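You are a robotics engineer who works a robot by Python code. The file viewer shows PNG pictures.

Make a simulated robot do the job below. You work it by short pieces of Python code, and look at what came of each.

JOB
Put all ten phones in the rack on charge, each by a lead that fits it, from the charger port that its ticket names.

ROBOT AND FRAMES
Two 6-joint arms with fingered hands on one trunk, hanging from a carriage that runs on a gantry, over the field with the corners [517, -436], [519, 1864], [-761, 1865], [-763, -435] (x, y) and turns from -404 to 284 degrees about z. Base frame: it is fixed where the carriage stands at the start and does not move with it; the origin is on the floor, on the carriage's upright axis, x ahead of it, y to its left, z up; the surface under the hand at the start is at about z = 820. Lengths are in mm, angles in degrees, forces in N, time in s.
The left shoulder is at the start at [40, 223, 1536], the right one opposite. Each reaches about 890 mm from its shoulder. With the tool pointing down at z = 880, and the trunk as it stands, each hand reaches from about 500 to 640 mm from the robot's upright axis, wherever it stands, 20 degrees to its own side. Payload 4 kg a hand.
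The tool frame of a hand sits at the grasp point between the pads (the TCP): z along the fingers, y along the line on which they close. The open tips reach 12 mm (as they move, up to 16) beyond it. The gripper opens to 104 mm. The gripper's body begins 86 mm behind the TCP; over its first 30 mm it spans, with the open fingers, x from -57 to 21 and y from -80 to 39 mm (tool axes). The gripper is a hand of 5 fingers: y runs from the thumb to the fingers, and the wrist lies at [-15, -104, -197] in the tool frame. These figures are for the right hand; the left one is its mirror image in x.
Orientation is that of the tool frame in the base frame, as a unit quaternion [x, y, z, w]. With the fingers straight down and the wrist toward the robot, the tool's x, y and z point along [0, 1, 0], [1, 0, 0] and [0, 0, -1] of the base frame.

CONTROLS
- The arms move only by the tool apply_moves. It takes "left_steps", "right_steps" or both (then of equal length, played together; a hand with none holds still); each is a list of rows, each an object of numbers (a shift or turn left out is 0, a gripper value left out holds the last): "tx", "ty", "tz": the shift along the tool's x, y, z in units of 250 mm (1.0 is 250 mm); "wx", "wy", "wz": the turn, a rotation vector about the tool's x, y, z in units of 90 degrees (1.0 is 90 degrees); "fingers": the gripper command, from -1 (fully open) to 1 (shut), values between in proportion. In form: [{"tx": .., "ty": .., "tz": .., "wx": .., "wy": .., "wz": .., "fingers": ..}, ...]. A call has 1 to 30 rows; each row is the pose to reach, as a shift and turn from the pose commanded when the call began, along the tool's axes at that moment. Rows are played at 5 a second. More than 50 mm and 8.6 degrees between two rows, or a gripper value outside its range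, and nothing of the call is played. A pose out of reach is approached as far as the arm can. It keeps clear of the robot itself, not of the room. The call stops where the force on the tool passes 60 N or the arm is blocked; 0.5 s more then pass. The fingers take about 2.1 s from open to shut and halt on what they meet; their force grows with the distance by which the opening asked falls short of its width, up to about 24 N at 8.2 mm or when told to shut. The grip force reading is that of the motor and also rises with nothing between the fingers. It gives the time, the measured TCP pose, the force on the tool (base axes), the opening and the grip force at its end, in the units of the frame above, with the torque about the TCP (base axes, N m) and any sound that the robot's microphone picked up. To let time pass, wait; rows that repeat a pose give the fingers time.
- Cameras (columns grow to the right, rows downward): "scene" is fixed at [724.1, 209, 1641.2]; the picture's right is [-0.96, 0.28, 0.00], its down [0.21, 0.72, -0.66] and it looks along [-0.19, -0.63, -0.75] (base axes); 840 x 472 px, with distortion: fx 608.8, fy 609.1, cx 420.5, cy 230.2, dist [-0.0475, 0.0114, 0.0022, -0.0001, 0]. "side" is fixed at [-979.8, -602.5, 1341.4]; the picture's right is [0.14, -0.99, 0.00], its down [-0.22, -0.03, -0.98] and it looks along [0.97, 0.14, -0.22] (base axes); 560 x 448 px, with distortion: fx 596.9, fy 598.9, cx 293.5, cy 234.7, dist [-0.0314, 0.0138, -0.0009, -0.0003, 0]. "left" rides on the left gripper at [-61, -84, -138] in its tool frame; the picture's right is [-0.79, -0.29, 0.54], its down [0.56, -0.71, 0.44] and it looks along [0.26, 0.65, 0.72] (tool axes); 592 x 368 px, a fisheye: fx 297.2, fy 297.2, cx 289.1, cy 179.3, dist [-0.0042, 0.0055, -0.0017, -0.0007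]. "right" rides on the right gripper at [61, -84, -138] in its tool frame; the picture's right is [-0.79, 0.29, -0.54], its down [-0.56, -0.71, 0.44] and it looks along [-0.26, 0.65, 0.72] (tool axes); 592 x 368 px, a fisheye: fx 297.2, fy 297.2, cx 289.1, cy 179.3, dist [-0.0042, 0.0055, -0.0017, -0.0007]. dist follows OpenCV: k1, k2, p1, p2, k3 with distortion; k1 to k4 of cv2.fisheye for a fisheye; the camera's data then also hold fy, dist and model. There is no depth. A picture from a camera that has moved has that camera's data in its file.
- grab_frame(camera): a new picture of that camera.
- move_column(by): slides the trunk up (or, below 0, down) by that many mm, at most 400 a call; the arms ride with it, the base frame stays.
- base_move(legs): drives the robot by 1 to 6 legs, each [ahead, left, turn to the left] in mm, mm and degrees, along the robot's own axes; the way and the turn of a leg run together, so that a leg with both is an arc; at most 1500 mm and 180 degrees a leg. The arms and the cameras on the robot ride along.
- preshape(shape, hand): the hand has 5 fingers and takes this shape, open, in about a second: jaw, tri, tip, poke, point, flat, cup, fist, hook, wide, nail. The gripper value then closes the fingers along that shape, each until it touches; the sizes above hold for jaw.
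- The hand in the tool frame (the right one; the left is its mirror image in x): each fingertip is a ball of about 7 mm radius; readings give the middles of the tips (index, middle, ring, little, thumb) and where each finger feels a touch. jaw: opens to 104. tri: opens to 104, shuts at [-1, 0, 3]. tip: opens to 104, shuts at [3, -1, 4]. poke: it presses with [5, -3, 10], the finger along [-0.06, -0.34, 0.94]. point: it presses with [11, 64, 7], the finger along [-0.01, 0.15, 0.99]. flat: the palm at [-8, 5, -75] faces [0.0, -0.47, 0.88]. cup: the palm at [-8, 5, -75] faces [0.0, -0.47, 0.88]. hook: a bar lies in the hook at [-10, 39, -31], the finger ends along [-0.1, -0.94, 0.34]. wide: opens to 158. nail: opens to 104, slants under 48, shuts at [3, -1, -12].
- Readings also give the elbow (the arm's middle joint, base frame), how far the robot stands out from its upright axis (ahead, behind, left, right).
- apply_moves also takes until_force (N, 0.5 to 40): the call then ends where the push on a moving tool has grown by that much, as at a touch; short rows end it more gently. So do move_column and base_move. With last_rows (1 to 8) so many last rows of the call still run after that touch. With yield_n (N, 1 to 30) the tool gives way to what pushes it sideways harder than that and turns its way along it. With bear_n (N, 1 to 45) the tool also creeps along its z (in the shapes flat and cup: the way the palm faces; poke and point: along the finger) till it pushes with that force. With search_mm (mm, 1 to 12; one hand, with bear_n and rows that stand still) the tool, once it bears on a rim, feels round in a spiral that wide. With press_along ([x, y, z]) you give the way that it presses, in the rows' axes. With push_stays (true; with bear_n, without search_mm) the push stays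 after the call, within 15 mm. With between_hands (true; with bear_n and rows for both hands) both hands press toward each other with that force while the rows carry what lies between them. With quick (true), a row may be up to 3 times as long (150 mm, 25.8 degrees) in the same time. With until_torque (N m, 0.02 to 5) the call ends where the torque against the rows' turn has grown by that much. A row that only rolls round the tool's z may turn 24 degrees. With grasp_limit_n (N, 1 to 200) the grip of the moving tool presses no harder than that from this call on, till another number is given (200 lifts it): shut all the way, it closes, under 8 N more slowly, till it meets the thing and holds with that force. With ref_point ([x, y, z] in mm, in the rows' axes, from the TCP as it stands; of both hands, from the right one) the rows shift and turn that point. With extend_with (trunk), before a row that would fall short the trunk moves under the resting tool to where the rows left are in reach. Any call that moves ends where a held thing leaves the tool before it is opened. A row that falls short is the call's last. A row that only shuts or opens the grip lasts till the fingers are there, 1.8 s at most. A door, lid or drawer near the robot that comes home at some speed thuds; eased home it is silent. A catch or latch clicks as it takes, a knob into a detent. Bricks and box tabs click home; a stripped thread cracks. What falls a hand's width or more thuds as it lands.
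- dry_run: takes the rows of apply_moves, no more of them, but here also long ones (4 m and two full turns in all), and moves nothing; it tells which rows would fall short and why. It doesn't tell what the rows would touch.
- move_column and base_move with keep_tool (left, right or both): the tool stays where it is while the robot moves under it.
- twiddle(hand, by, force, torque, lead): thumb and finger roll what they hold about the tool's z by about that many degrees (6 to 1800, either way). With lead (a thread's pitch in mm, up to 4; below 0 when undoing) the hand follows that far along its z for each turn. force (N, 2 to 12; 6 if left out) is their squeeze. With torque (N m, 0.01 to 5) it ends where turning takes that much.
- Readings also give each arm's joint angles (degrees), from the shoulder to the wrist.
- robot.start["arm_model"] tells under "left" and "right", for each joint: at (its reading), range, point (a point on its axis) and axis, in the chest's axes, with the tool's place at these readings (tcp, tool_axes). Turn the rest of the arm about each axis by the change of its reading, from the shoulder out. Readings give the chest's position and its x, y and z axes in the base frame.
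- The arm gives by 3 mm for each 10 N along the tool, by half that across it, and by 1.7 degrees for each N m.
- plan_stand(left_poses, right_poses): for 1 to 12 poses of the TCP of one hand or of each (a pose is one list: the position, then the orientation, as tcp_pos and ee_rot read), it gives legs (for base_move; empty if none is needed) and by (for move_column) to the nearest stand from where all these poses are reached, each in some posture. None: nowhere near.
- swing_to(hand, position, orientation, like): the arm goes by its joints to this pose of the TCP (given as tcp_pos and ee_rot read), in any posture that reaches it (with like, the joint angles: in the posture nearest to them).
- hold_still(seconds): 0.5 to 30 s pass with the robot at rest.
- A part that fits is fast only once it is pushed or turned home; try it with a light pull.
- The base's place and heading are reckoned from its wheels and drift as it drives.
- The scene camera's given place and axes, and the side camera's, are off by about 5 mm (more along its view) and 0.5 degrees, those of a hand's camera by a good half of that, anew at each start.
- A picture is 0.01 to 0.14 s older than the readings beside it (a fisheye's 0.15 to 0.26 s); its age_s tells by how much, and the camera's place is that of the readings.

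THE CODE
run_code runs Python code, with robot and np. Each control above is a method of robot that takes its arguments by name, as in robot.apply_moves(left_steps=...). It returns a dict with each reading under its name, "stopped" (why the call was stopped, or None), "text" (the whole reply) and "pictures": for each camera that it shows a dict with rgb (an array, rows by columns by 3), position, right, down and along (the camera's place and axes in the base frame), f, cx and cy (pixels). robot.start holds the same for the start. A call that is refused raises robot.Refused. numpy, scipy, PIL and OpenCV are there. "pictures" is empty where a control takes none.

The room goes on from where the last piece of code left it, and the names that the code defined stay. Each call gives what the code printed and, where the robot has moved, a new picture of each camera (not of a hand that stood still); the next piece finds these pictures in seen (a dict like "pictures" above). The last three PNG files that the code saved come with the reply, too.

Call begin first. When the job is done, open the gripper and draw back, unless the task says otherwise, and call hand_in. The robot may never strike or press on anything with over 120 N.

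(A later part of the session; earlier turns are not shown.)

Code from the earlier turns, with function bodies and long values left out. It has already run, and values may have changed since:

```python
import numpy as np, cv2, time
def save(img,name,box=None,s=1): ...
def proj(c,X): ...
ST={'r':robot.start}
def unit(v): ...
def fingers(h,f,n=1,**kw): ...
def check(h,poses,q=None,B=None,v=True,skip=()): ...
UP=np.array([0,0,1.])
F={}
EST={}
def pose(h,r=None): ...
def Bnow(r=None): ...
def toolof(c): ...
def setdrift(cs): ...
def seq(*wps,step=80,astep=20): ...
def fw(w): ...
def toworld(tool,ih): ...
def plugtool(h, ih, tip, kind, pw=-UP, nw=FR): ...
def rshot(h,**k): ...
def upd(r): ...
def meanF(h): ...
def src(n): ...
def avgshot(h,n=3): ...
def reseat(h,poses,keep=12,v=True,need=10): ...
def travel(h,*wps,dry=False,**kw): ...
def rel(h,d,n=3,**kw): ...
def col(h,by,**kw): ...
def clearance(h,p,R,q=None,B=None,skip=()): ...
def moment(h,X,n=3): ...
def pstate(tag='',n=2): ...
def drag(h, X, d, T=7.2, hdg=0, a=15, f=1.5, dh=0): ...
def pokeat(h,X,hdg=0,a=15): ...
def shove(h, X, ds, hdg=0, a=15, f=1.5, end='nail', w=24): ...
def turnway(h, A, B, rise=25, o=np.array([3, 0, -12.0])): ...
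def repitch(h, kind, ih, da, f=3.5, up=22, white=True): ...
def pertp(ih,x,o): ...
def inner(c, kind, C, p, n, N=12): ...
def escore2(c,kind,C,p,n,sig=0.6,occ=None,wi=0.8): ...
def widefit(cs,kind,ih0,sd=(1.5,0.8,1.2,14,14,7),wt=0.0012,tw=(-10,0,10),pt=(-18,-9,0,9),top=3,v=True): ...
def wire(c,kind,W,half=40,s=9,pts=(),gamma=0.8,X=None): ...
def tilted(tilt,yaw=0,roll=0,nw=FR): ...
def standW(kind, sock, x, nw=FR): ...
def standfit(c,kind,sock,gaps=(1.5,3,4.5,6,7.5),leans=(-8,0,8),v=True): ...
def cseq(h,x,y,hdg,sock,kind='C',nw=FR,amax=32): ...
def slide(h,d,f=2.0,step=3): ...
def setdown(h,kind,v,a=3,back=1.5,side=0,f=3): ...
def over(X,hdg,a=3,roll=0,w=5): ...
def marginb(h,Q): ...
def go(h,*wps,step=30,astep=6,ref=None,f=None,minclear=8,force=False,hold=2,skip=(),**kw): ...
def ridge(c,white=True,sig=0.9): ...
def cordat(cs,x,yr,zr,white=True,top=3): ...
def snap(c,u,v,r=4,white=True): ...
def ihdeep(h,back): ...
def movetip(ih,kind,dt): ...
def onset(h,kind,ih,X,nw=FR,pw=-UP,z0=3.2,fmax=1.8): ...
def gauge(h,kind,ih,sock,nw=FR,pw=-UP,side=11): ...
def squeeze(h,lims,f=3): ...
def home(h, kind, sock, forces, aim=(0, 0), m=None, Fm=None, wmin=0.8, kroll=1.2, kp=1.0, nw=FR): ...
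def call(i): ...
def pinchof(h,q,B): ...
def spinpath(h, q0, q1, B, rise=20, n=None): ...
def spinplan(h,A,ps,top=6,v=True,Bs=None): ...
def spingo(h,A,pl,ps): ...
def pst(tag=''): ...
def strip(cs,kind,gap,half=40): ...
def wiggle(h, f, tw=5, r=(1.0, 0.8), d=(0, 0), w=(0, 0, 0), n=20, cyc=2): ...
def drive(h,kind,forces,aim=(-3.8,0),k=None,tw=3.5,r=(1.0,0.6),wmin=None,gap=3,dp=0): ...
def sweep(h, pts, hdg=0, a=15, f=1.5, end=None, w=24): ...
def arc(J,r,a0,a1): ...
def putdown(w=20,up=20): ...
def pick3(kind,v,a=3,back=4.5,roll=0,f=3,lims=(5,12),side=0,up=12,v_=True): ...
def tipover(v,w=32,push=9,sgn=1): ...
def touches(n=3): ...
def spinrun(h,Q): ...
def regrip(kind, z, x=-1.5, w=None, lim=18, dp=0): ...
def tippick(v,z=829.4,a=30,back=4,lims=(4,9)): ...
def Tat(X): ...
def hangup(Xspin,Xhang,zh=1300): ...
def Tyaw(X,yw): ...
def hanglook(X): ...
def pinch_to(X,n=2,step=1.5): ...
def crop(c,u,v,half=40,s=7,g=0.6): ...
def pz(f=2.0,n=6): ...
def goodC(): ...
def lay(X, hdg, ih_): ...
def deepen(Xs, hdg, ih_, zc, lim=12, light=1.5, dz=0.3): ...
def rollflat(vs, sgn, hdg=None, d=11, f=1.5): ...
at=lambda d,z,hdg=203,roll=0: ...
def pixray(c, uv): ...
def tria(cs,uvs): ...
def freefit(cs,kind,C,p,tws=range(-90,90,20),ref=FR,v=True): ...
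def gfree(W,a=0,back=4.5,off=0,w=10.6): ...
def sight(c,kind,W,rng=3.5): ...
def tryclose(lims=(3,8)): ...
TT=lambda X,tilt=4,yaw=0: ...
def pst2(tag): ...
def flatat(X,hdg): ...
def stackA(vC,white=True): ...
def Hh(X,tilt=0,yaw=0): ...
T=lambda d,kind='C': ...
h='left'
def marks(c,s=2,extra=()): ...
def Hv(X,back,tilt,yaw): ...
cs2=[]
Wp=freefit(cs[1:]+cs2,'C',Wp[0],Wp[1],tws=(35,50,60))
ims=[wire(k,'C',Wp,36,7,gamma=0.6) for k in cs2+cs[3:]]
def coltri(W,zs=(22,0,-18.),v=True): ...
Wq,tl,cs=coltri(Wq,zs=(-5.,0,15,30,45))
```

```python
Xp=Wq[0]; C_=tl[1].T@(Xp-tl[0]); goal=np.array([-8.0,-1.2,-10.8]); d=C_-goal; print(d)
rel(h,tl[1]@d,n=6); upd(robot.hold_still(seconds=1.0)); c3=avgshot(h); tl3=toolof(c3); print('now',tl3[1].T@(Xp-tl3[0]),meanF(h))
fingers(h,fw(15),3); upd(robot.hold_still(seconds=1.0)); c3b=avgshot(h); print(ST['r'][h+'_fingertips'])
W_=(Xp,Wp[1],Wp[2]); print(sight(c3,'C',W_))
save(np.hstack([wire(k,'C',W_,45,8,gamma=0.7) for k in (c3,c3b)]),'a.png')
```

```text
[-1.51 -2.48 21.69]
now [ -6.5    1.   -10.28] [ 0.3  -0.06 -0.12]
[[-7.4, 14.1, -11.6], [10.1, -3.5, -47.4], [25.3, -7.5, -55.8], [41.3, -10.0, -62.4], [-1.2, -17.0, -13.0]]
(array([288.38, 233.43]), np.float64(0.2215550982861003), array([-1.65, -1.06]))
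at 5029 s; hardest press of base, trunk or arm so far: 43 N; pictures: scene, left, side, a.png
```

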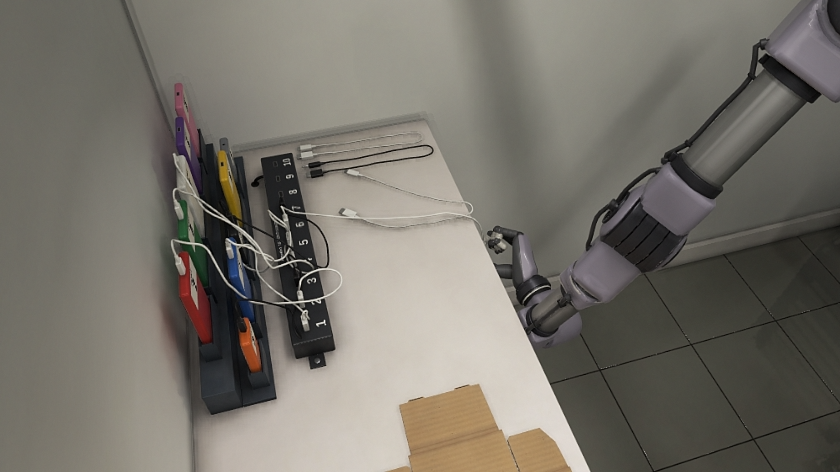

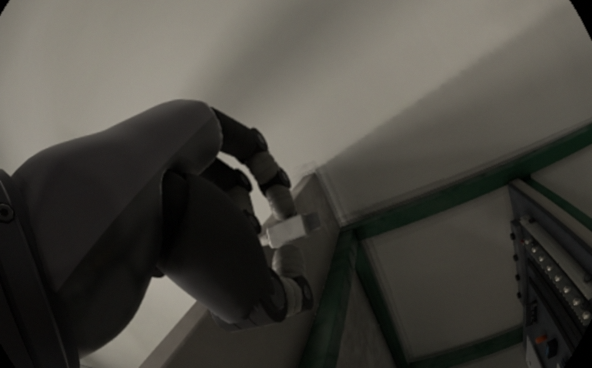

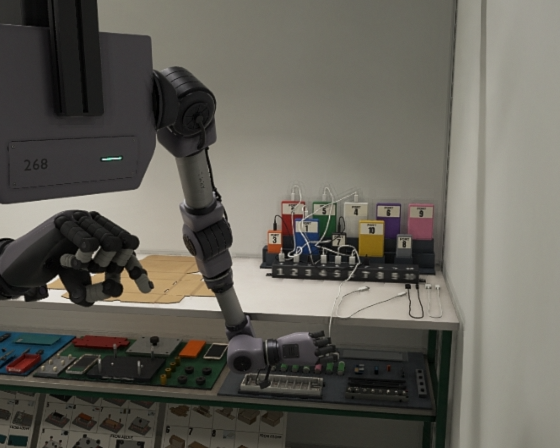

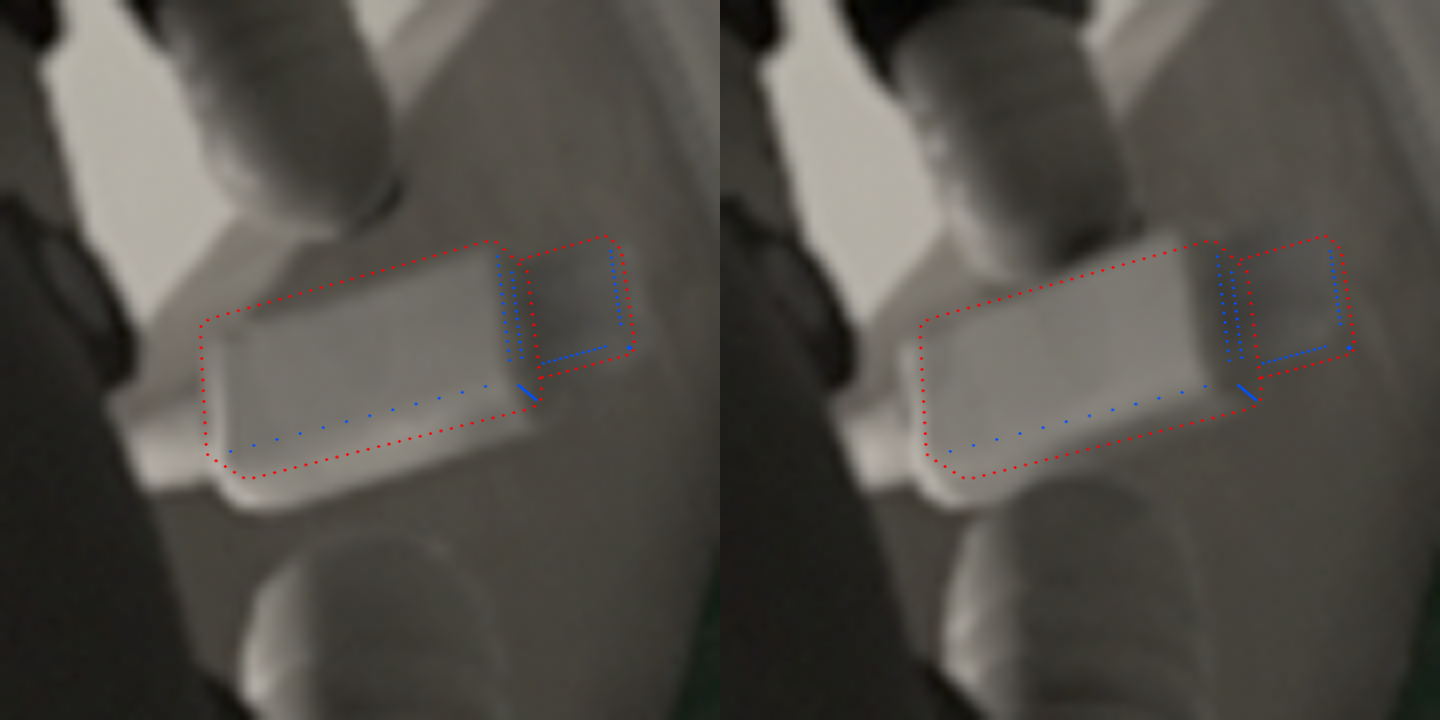

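```python
upd(robot.hold_still(seconds=2.0)); c3=avgshot(h)
c4,t=tryclose()
IH2L=(np.array([-8.5,-3.5,-14.0]),unit([-0.94,-0.33,0.05]),unit([-0.05,0,-1.0]))
ia=widefit([c4],'C',IH2L,sd=(2,1,1.0,12,9,7),pt=(-12,0,12),tw=(-15,0,15)); print(ia)
save(np.hstack([crop(c3,290,232,40,9,0.7),wire(c4,'C',toworld(toolof(c4),ia),40,9,gamma=0.7)]),'a.png')
```

```text
None None 0.1 [[-6.1, 4.3, -13.6], [-0.6, -2.9, -13.9]]
 wide [(0.032, [-1.3, 0.2, 0.4, -0.5, -12.5, 1.1]), (0.031, [1.6, 0.6, 0.2, 2.7, -1.5, 2.5]), (0.027, [1.8, -0.5, -0.4, -1.1, 9.9, -3.8])]
(array([ -7.33,  -2.74, -15.77]), array([-0.94, -0.3 , -0.17]), array([ 0.15,  0.08, -0.99]))
at 5040 s; hardest press of base, trunk or arm so far: 43 N; pictures: scene, left, side, a.png
```

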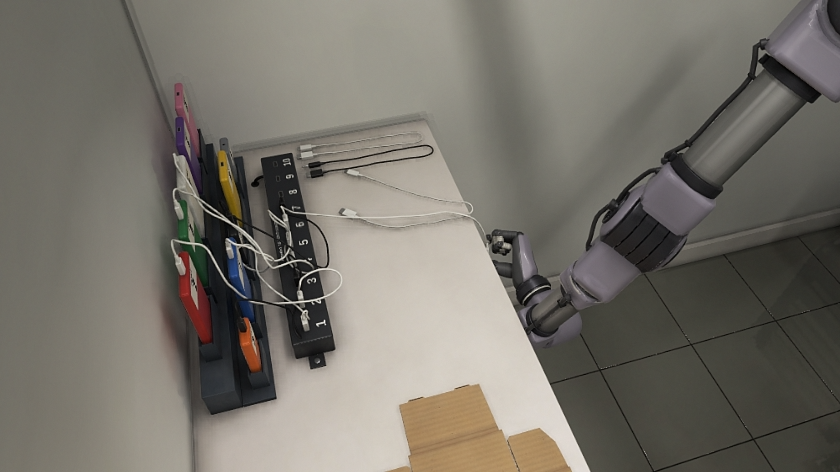

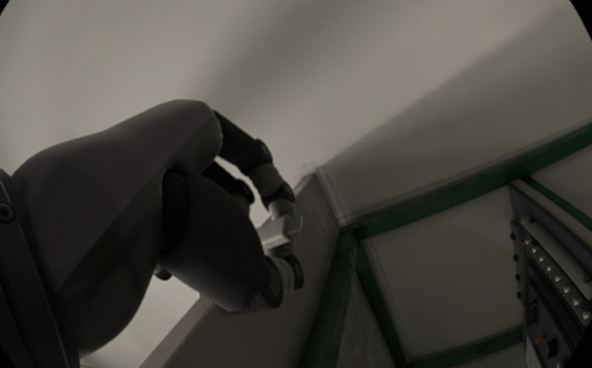

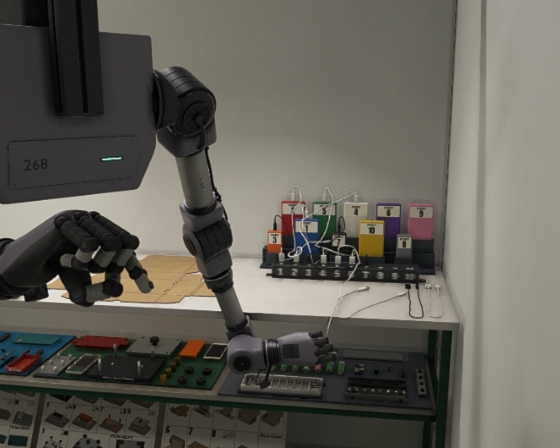

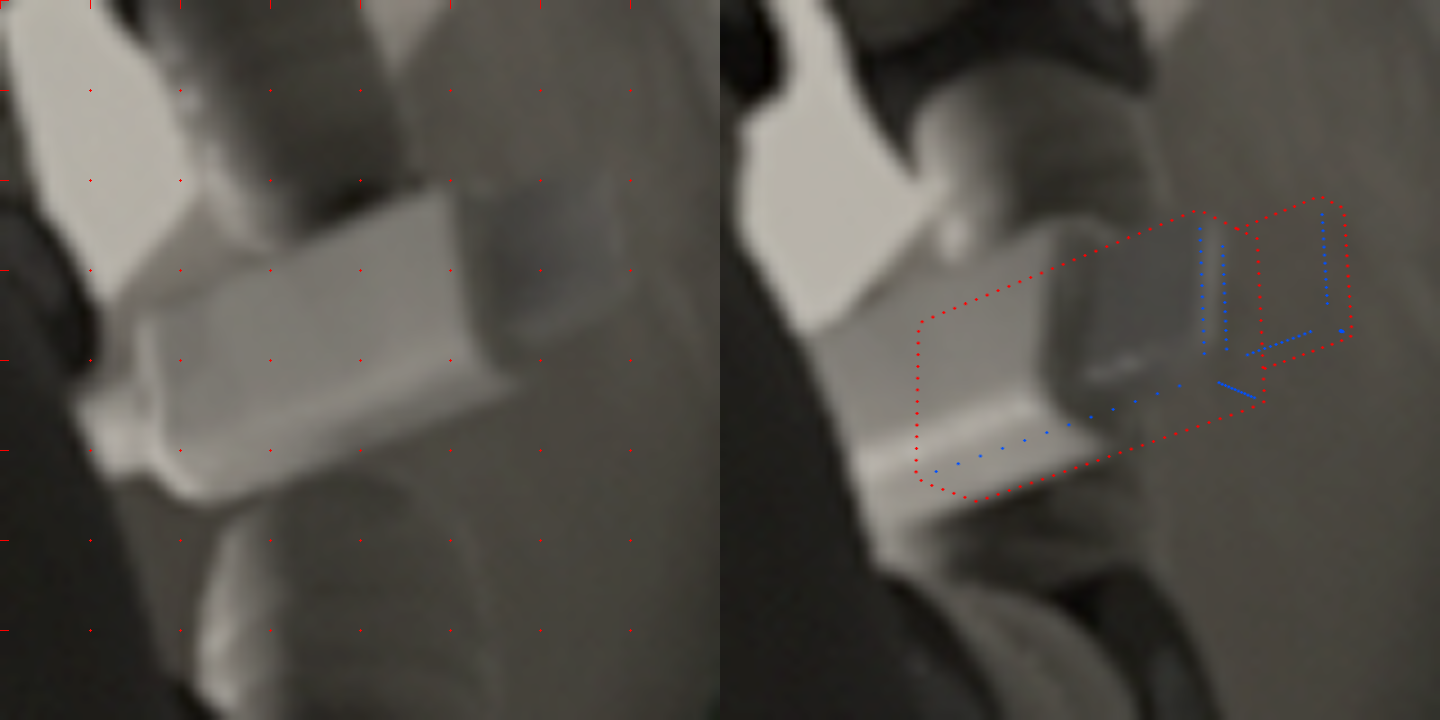

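```python
upd(robot.apply_moves(**{h+'_steps':[{'fingers':fw(w_)} for w_ in (8,8,14,14,24,24,24)]})); EST[h]=None; upd(robot.hold_still(seconds=3)); c3=avgshot(h); upd(robot.hold_still(seconds=1.3)); c3b=avgshot(h)
rel(h,pose(h)[1]@np.array([0.5,1.0,-4.0]),n=3); upd(robot.hold_still(seconds=2)); c3c=avgshot(h); tl3=toolof(c3c); print('now',tl3[1].T@(Xp-tl3[0]),[sight(k,'C',W_) for k in (c3,c3b,c3c)])
save(np.hstack([wire(k,'C',W_,40,7,gamma=0.7) for k in (c3,c3b,c3c)]),'a.png')
```

```text
now [-8.03 -0.7  -7.68] [(array([290.22, 231.82]), np.float64(0.21558487375207722), array([-1.11,  0.18])), (array([290.23, 231.84]), np.float64(0.2179486135090879), array([-1.13,  0.17])), (array([296.67, 232.57]), np.float64(0.21401657692656373), array([-0.31,  0.74]))]
at 5053 s; hardest press of base, trunk or arm so far: 43 N; pictures: scene, left, side, a.png
```

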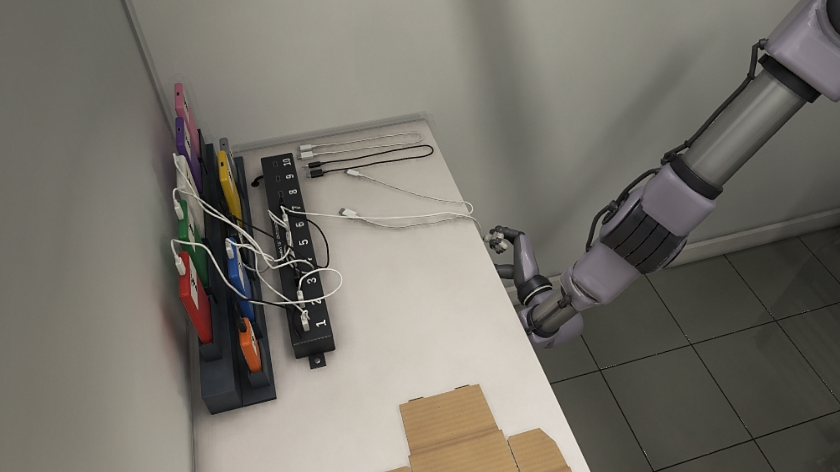

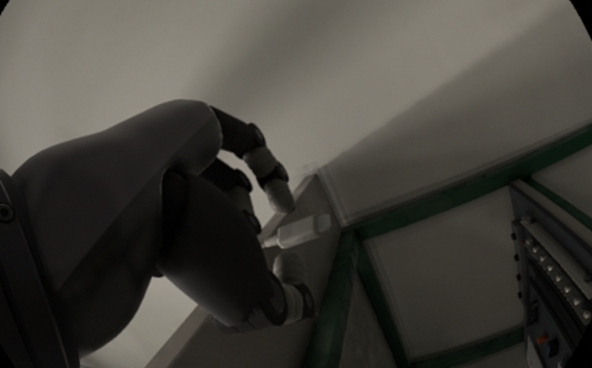

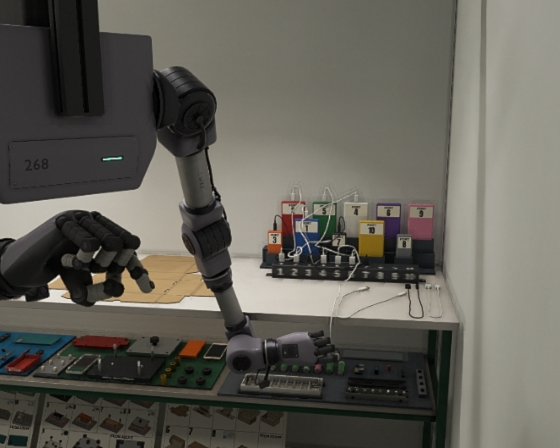

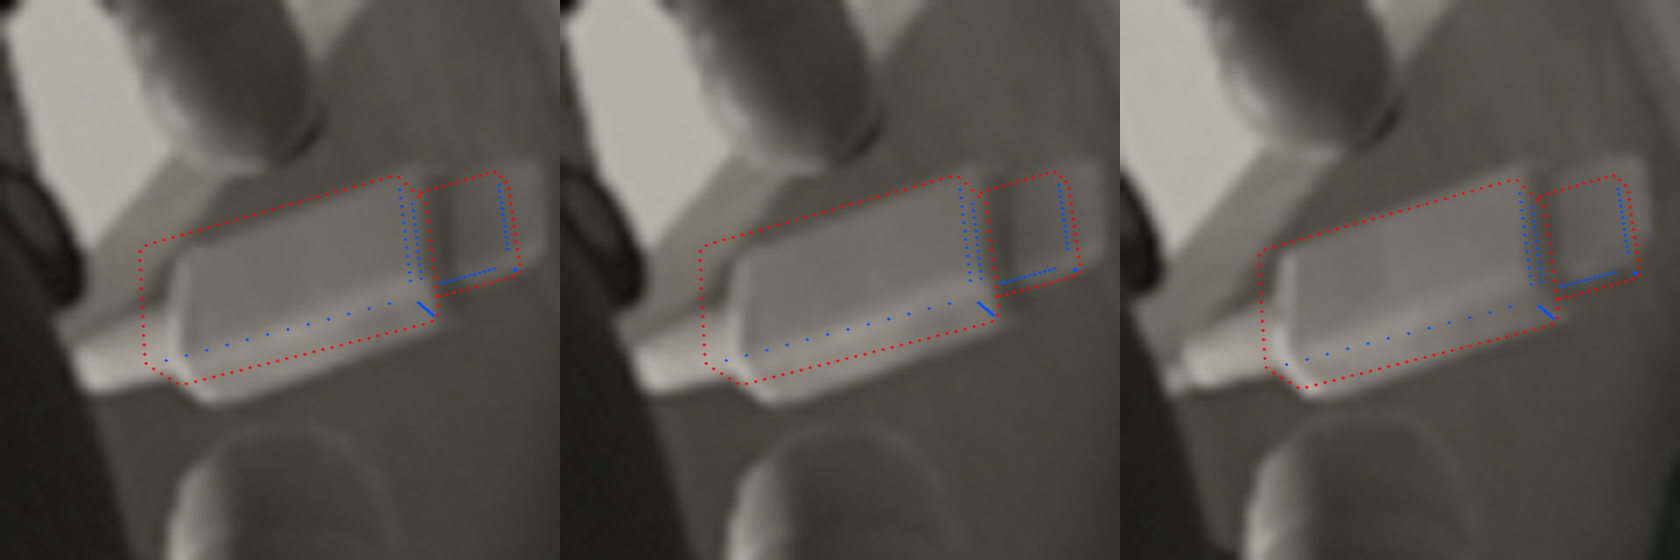

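```python
rel(h,pose(h)[1]@np.array([0,0,-18.0]),n=4); upd(robot.hold_still(seconds=2)); Wq,tl,cs=coltri((Xp,Wp[1],Wp[2]),zs=(-5.,0,15,30,45))
W2=freefit(cs,'C',Wq[0],Wq[1],tws=(-25,-15,-5,5),ref=Wp[2]); print(Wq,W2,Xp)
save(np.hstack([wire(k,'C',W2,40,7,gamma=0.7) for k in cs[1::3]]),'a.png')
```

```text
[(0.265, [2.7, -1.1, 2.0, 13.7, -9.1, 1.9]), (0.262, [2.4, -0.2, 0.2, 13.4, -4.0, 3.4])]
z read [-5.7, 0.0, 14.7, 28.8, 44.4] fit [-9.8 -2.1  8.9] read [-9.7 -1.7  9.8] [[0.5, 0.4], [-0.9, -1.5], [0.8, 0.8], [-0.6, 1.7], [0.2, -1.4]] cmd [-9.  -0.6 12.3] [[0.9, 1.1], [-0.6, 0.3], [-0.1, -0.3], [-0.0, -0.5], [-0.2, -0.7]] axes [-0.97 -0.24 -0.05] [ 0.1  -0.23 -0.97]
[(0.265, [1.1, -1.2, 3.1, 14.3, -0.1, 0.3]), (0.264, [1.0, -0.9, 2.4, 14.5, 2.9, 1.5]), (0.262, [0.7, -0.6, 1.4, 14.4, -0.1, 0.8]), (0.247, [1.1, -0.2, 2.3, -8.1, 0.7, -1.4])]
(array([ 387.05, -498.23,  734.66]), array([-0.06,  0.08, -1.  ]), array([-0.53,  0.84,  0.1 ])) (array([ 385.63, -495.18,  733.83]), array([-0.06,  0.08, -1.  ]), array([-0.52,  0.85,  0.1 ])) [ 385.96 -497.05  736.55]
at 5071 s; hardest press of base, trunk or arm so far: 43 N; pictures: scene, left, side, a.png
```

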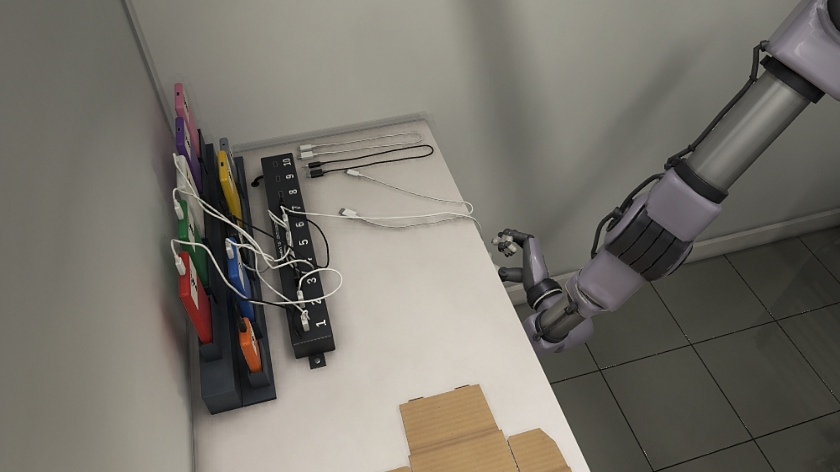

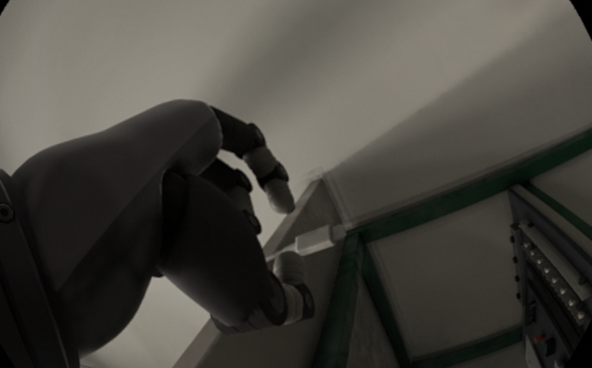

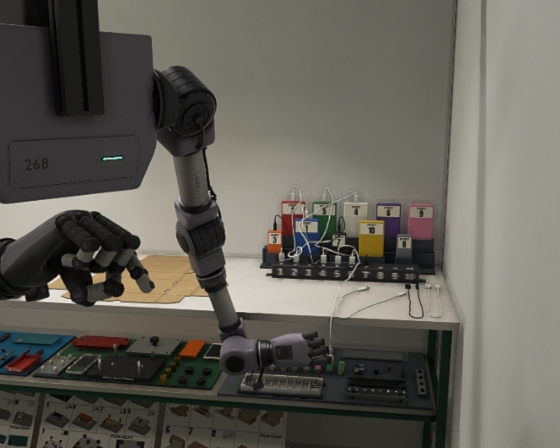

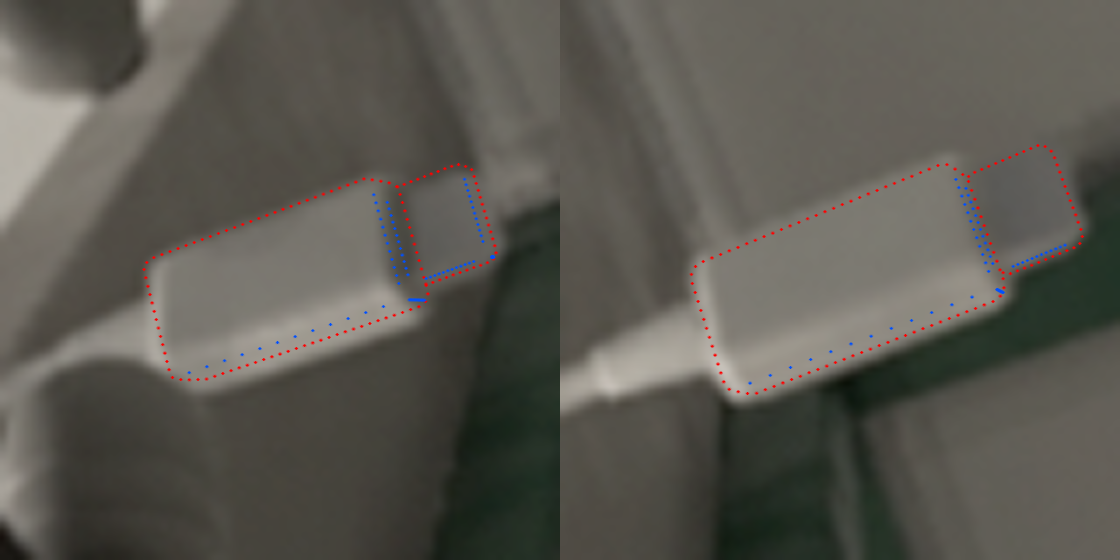

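```python
p_=unit([-0.02,0.03,-1]); n_=np.array([-np.cos(np.radians(32)),np.sin(np.radians(32)),0]); n_=unit(n_-p_*(p_@n_)); W3=(np.array([386.6,-497.7,734.7]),p_,n_)
go(h,gfree(W3,5,off=22),step=5,astep=3,minclear=0); upd(robot.hold_still(seconds=1.0)); Wq,tl,cs=coltri(W3,zs=(-4.,0,20,40))
Xp=Wq[0]; W_=(Xp,W3[1],W3[2]); C_=tl[1].T@(Xp-tl[0]); goal=np.array([-8.0,-1.6,-6.8]); d=C_-goal; print(d)
rel(h,tl[1]@d,n=6); upd(robot.hold_still(seconds=1.0)); c3=avgshot(h); tl3=toolof(c3); u_,s_,x_=sight(c3,'C',W_); print('now',tl3[1].T@(Xp-tl3[0]),u_,x_,proj(c3,tl3[0]+tl3[1]@goal))
save(np.hstack([wire(k,'C',W_,45,8,gamma=0.7) for k in (cs[1],c3)]),'a.png')
```

```text
[(0.262, [0.4, -1.0, 2.9, 9.9, -3.2, 0.4]), (0.261, [0.0, -0.4, 1.7, 10.8, -2.5, 0.3])]
z read [-5.5, 0.0, 18.8, 38.2] fit [-8.7 -3.3  6.9] read [-8.  -1.8 10.5] [[-0.9, -1.0], [0.7, 1.5], [0.9, 0.2], [-0.7, -0.8]] cmd [-7.1 -0.1 14. ] [[0.8, 0.1], [-1.2, 0.2], [0.6, -0.4], [-0.2, 0.1]] axes [-0.97 -0.25  0.03] [ 0.01 -0.17 -0.98]
[ 0.86  1.54 20.76]
now [-8.89 -1.43 -6.65] [296.85 231.66] [ 1.02 -0.28] [296.5  234.36]
at 5088 s; hardest press of base, trunk or arm so far: 43 N; pictures: scene, left, side, a.png
```

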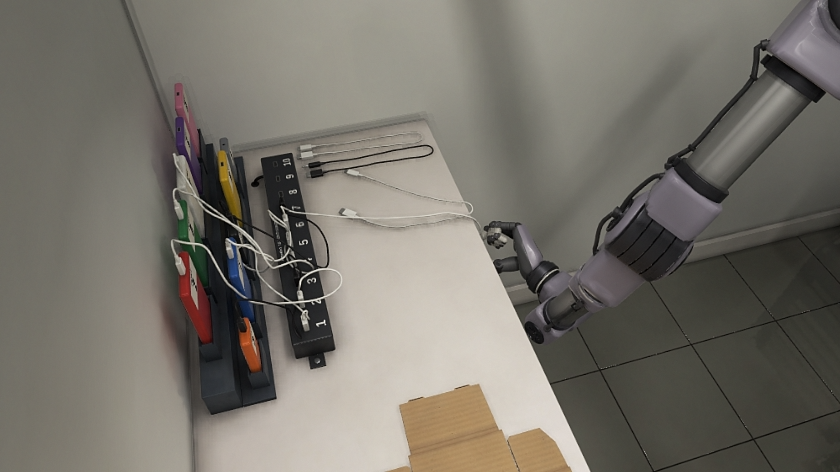

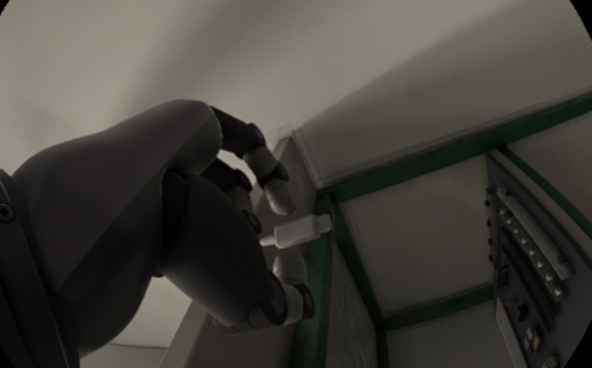

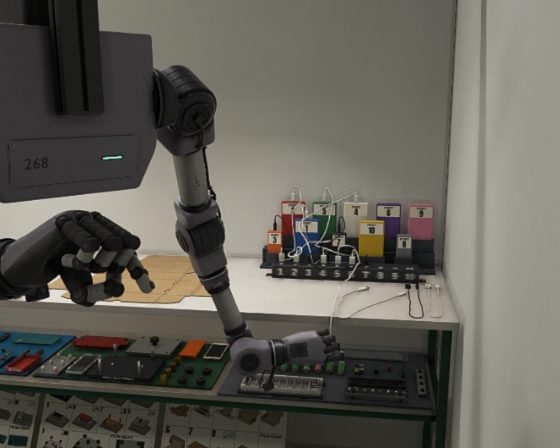

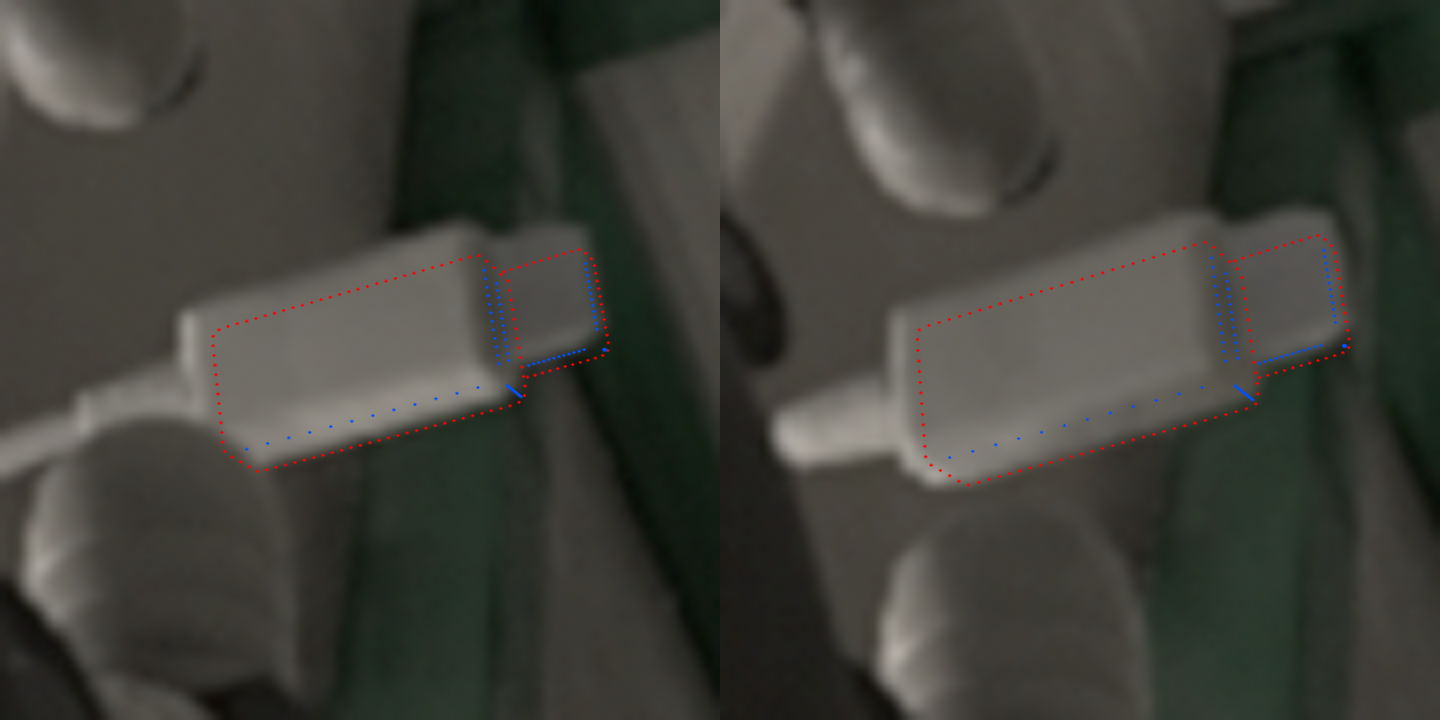

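```python
rel(h,pose(h)[1]@np.array([-0.5,-0.8,-2.0]),n=2); upd(robot.hold_still(seconds=1.5)); ks=[avgshot(h,2)]
for w_ in (16,12,8):
    upd(robot.apply_moves(**{h+'_steps':[{'fingers':fw(w_)}]*3},grasp_limit_n=3)); upd(robot.hold_still(seconds=1.0)); ks.append(avgshot(h,2)); print(w_,*touches(1))
save(np.hstack([crop(k,295,232,40,6,0.7) for k in ks]),'a.png')
```

```text
16 None None 15.6 [[-7.0, 14.0, -11.2], [-1.2, -15.4, -12.5]]
12 None None 11.7 [[-7.0, 12.0, -12.8], [-1.0, -14.3, -13.3]]
8 None None 7.5 [[-7.0, 9.6, -10.5], [-1.1, -11.3, -13.1]]
at 5103 s; hardest press of base, trunk or arm so far: 43 N; pictures: scene, left, side, a.png
```

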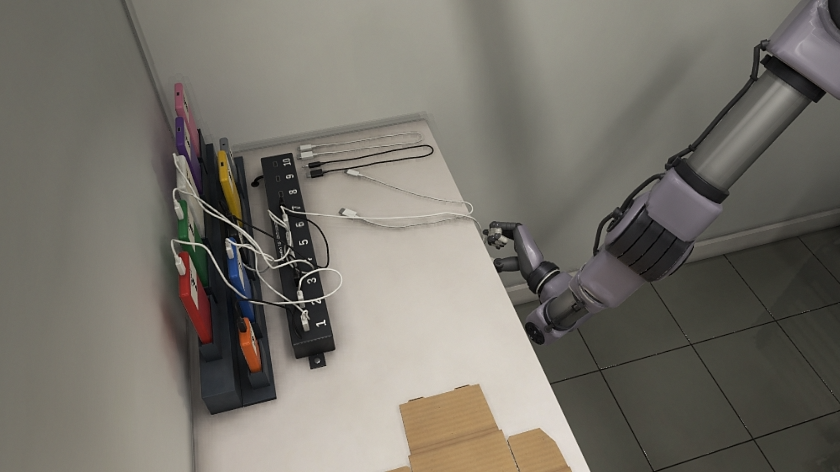

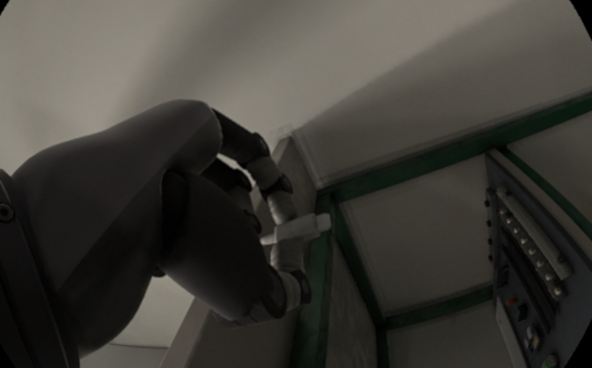

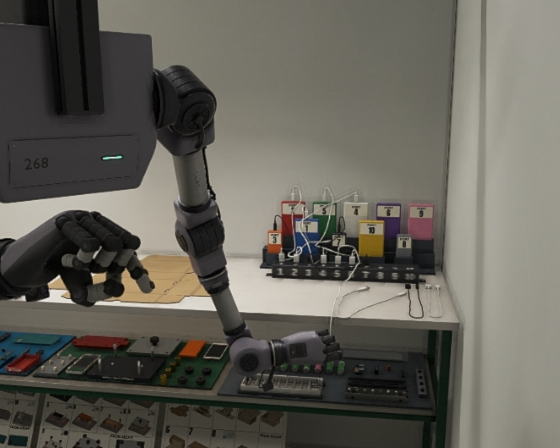

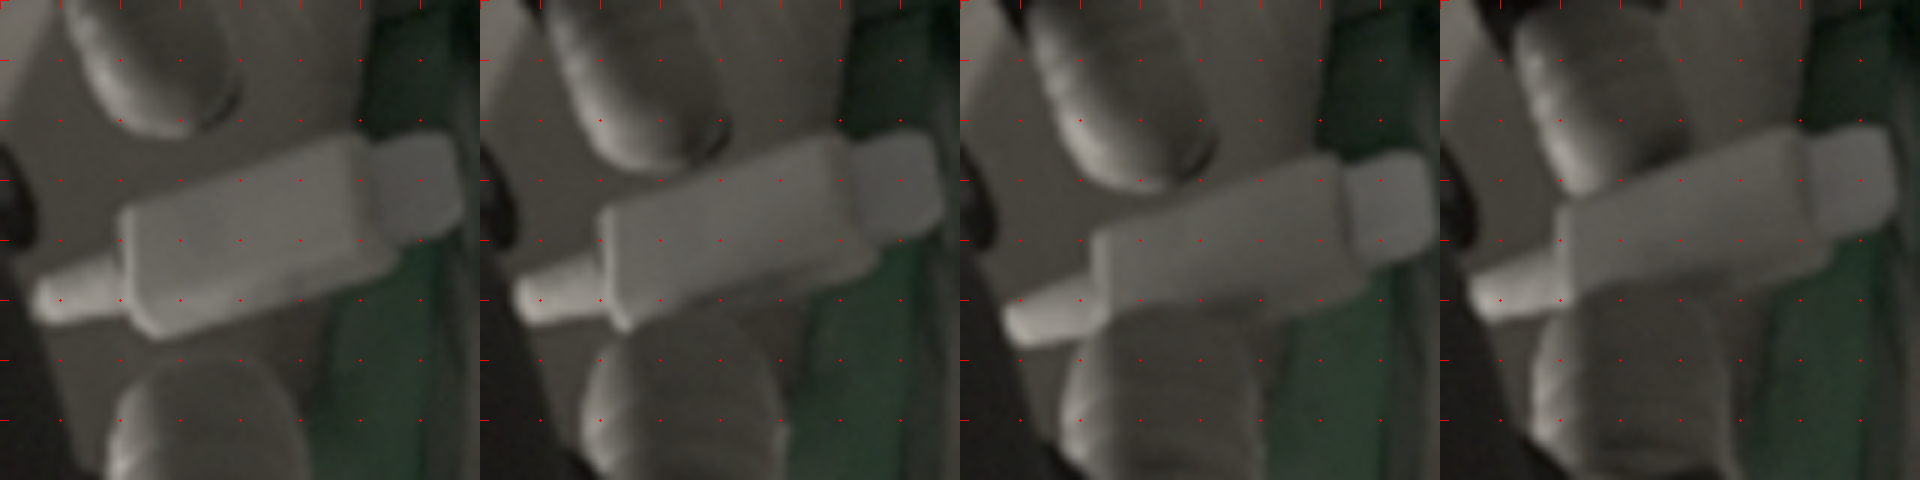

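```python
c4,t=tryclose()
ia=widefit([c4],'C',IH2L,sd=(2,1,2.0,12,9,7),pt=(-12,0,12),tw=(-15,0,15)); print(ia)
save(np.hstack([crop(c4,290,232,40,9,0.7),wire(c4,'C',toworld(toolof(c4),ia),40,9,gamma=0.7)]),'a.png')
```

```text
[ -5.9   5.  -13.3] [ -1.1  -7.4 -12.7] 2.5 [[-6.1, 6.0, -12.7], [-0.2, -9.0, -13.8]]
 wide [(0.161, [0.4, 0.8, 1.0, 3.6, 8.7, 0.6]), (0.159, [0.5, 0.7, 0.7, -1.5, 3.7, -0.5]), (0.151, [0.4, -0.0, -0.0, 11.8, 4.6, 2.0])]
(array([ -9.06,  -2.78, -14.1 ]), array([-0.93, -0.31,  0.2 ]), array([-0.17, -0.11, -0.98]))
at 5110 s; hardest press of base, trunk or arm so far: 43 N; pictures: scene, left, side, a.png
```

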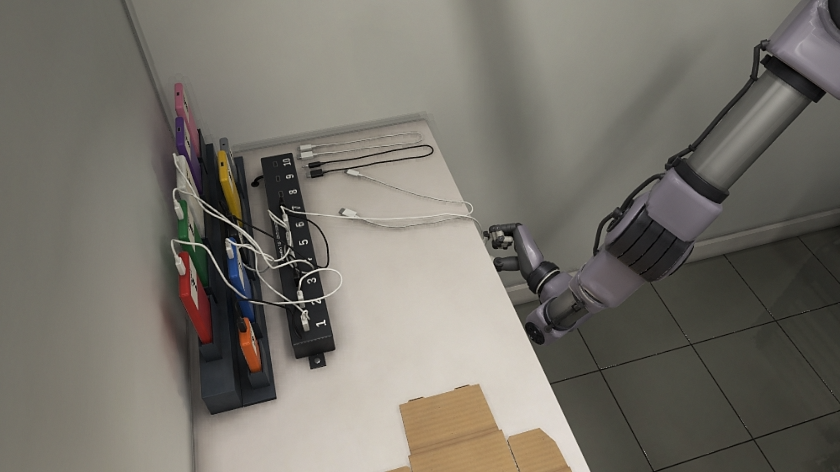

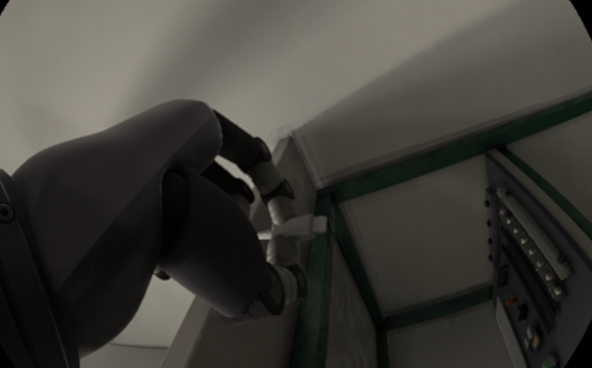

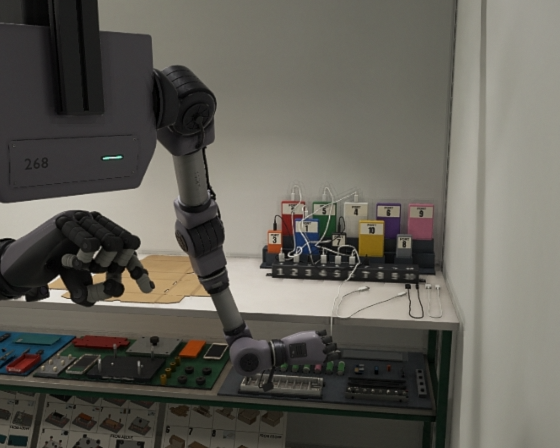

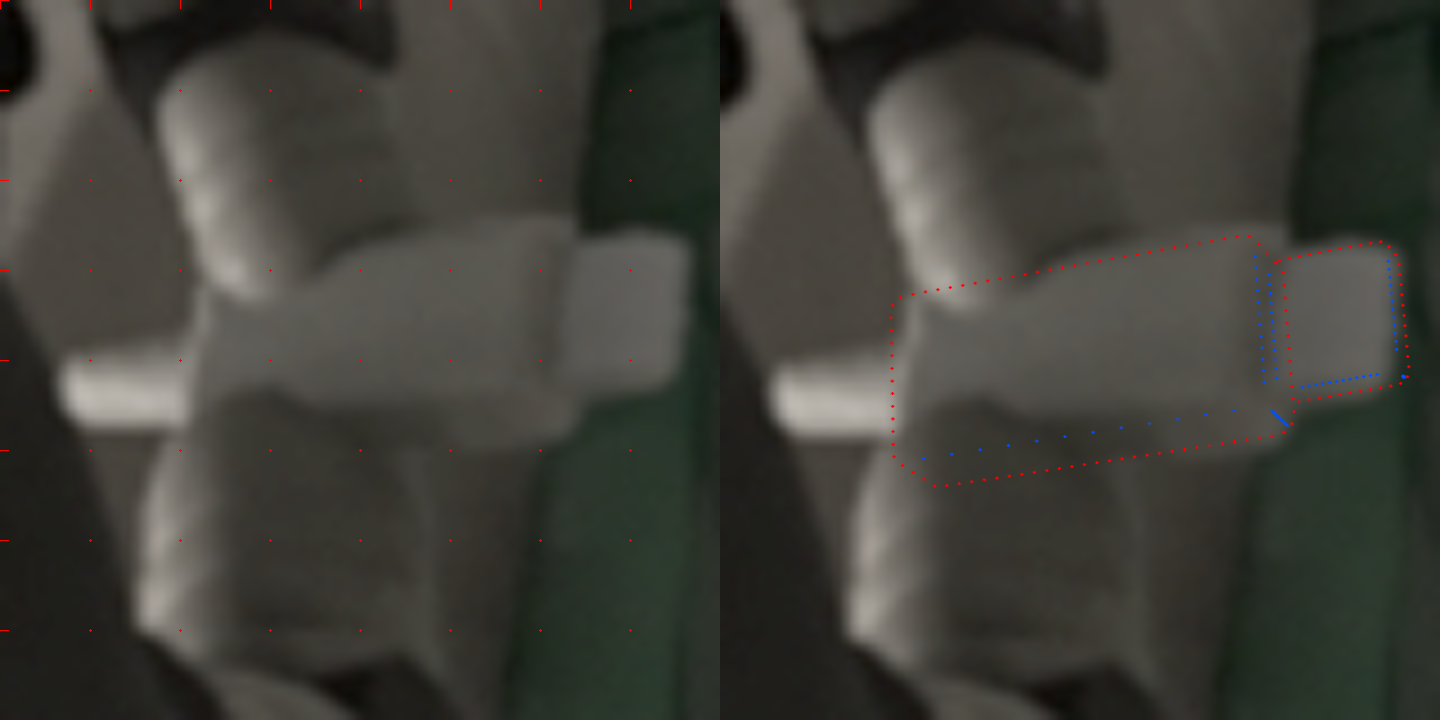

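```python
upd(robot.apply_moves(**{h+'_steps':[{'fingers':1.0}]*8},grasp_limit_n=14)); upd(robot.hold_still(seconds=4)); c5=avgshot(h); print(*touches(),ST['r'][h+'_grip_force'])
ih=widefit([c5],'C',ia,sd=(2,1,1.0,12,7,7),pt=(-6,0,6),tw=(-12,0,12)); print(ih)
save(wire(c5,'C',toworld(toolof(c5),ih),40,9,gamma=0.7),'a.png')
fingers(h,1.0,2,grasp_limit_n=11)
sock=F['s_purple']['X']; pw,nw=tilted(4); T=lambda d,kind='C':plugtool(h,ih,sock+np.array(d,float),kind,pw,nw); TT=lambda X,tilt=4,yaw=0:plugtool(h,ih,np.array(X,float),'C',*tilted(tilt,yaw))
p_,R_=pose(h); ws=[(p_+[-25,5,15],R_),TT((350,-495,830),15,-20),TT((400,-510,930),10,-10),TT((540,-560,1030),5,0),T([-220,20,70])]
st=travel(h,*ws,dry=True)
```

```text
[ -6.1   5.3 -13.1] [ -1.3  -5.8 -12.8] 1.3 [[-6.1, 5.2, -12.5], [-0.6, -8.4, -14.2]] 13.8
 wide [(0.161, [0.1, 1.3, -0.0, 1.1, 3.7, 0.0]), (0.161, [0.3, 0.7, 0.0, 0.4, 0.5, 0.4]), (0.159, [0.3, 0.0, 0.3, -3.7, -3.1, 0.9])]
(array([ -9.5 ,  -1.53, -13.77]), array([-0.92, -0.3 ,  0.26]), array([-0.23, -0.15, -0.96]))
  stand [   0.   30. 1340. -110.] poses 11 score 30 [ -2  61  72 -27 -63  35]
at 5119 s; hardest press of base, trunk or arm so far: 43 N; pictures: scene, side, a.png
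```

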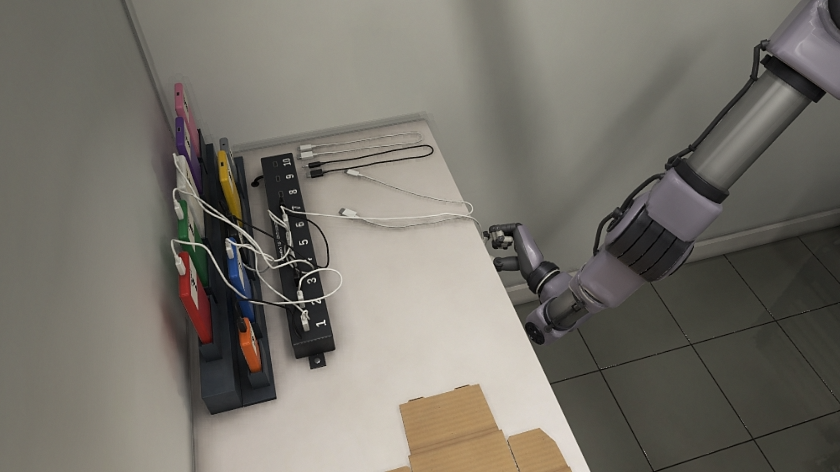

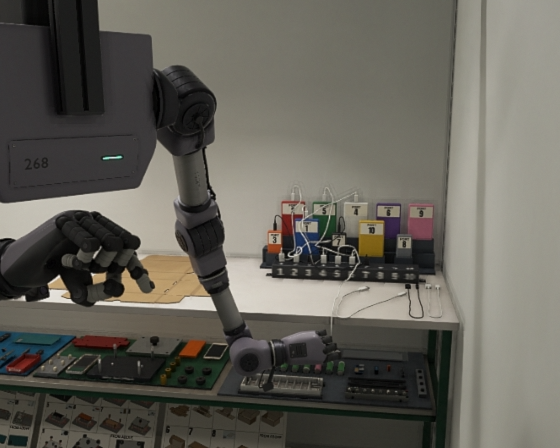

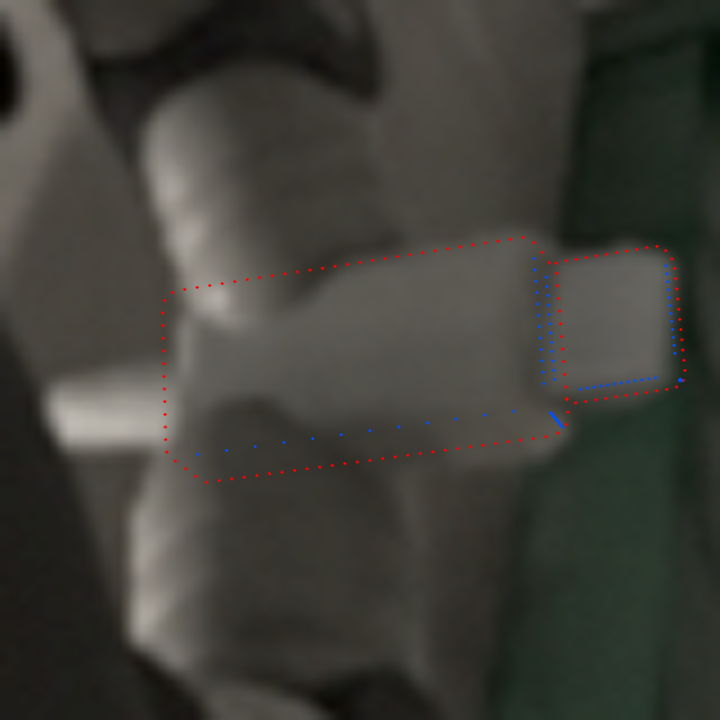

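```python
p_,R_=pose(h); ws=[(p_+[-25,5,15],R_),TT((350,-490,830),15,-20),TT((400,-485,930),10,-10),TT((540,-490,1030),5,0),T([-220,90,70])]
travel(h,*ws,step=20,minclear=-2); print(*touches(2))
ps=seq(T([-220,90,70]),T([-70,0,70]),T([-12,0,40]),T([0,0,0]),T([0,0,-8]),T([-50,0,25])); reseat(h,ps,keep=24,need=20); EST[h]=None
c1=rshot(h,wide=True); print(c1['n'],Bnow())
if c1['n']>=5: setdrift([c1])
print(check(h,ps)); save(marks(c1),'a.png')
```

```text
stand [ -50.  -20. 1340. -100.] poses 11 score 24 [-20  71  87 -22 -65  46]
[ -6.2   5.3 -12.4] [ -1.8  -7.2 -13. ] 1.2 [[-6.1, 6.3, -12.1], [-0.2, -8.8, -13.3]]
reseat 32 [ 100.  -70. 1390. -100.] way 36 [-16  46 106 -42 -80  30] [  7  47  57 -50 -45  43]
45 [  99.32  -70.28 1389.2  -100.06]
drift yaw -0.07 at work [-0.89 -0.14  0.  ]
{'n': 8, 'bad': None, 'margin': 33, 'jump': 23, 'clear': (3.7, 'purple', 10, 6), 'q': array([  6.,  48.,   0.,  58., -49., -45.,  43.])}
{'n': 8, 'bad': None, 'margin': 33, 'jump': 23, 'clear': (3.7, 'purple', 10, 6), 'q': array([  6.,  48.,   0.,  58., -49., -45.,  43.])}
at 5140 s; hardest press of base, trunk or arm so far: 43 N; pictures: scene, right, left, side, a.png
```

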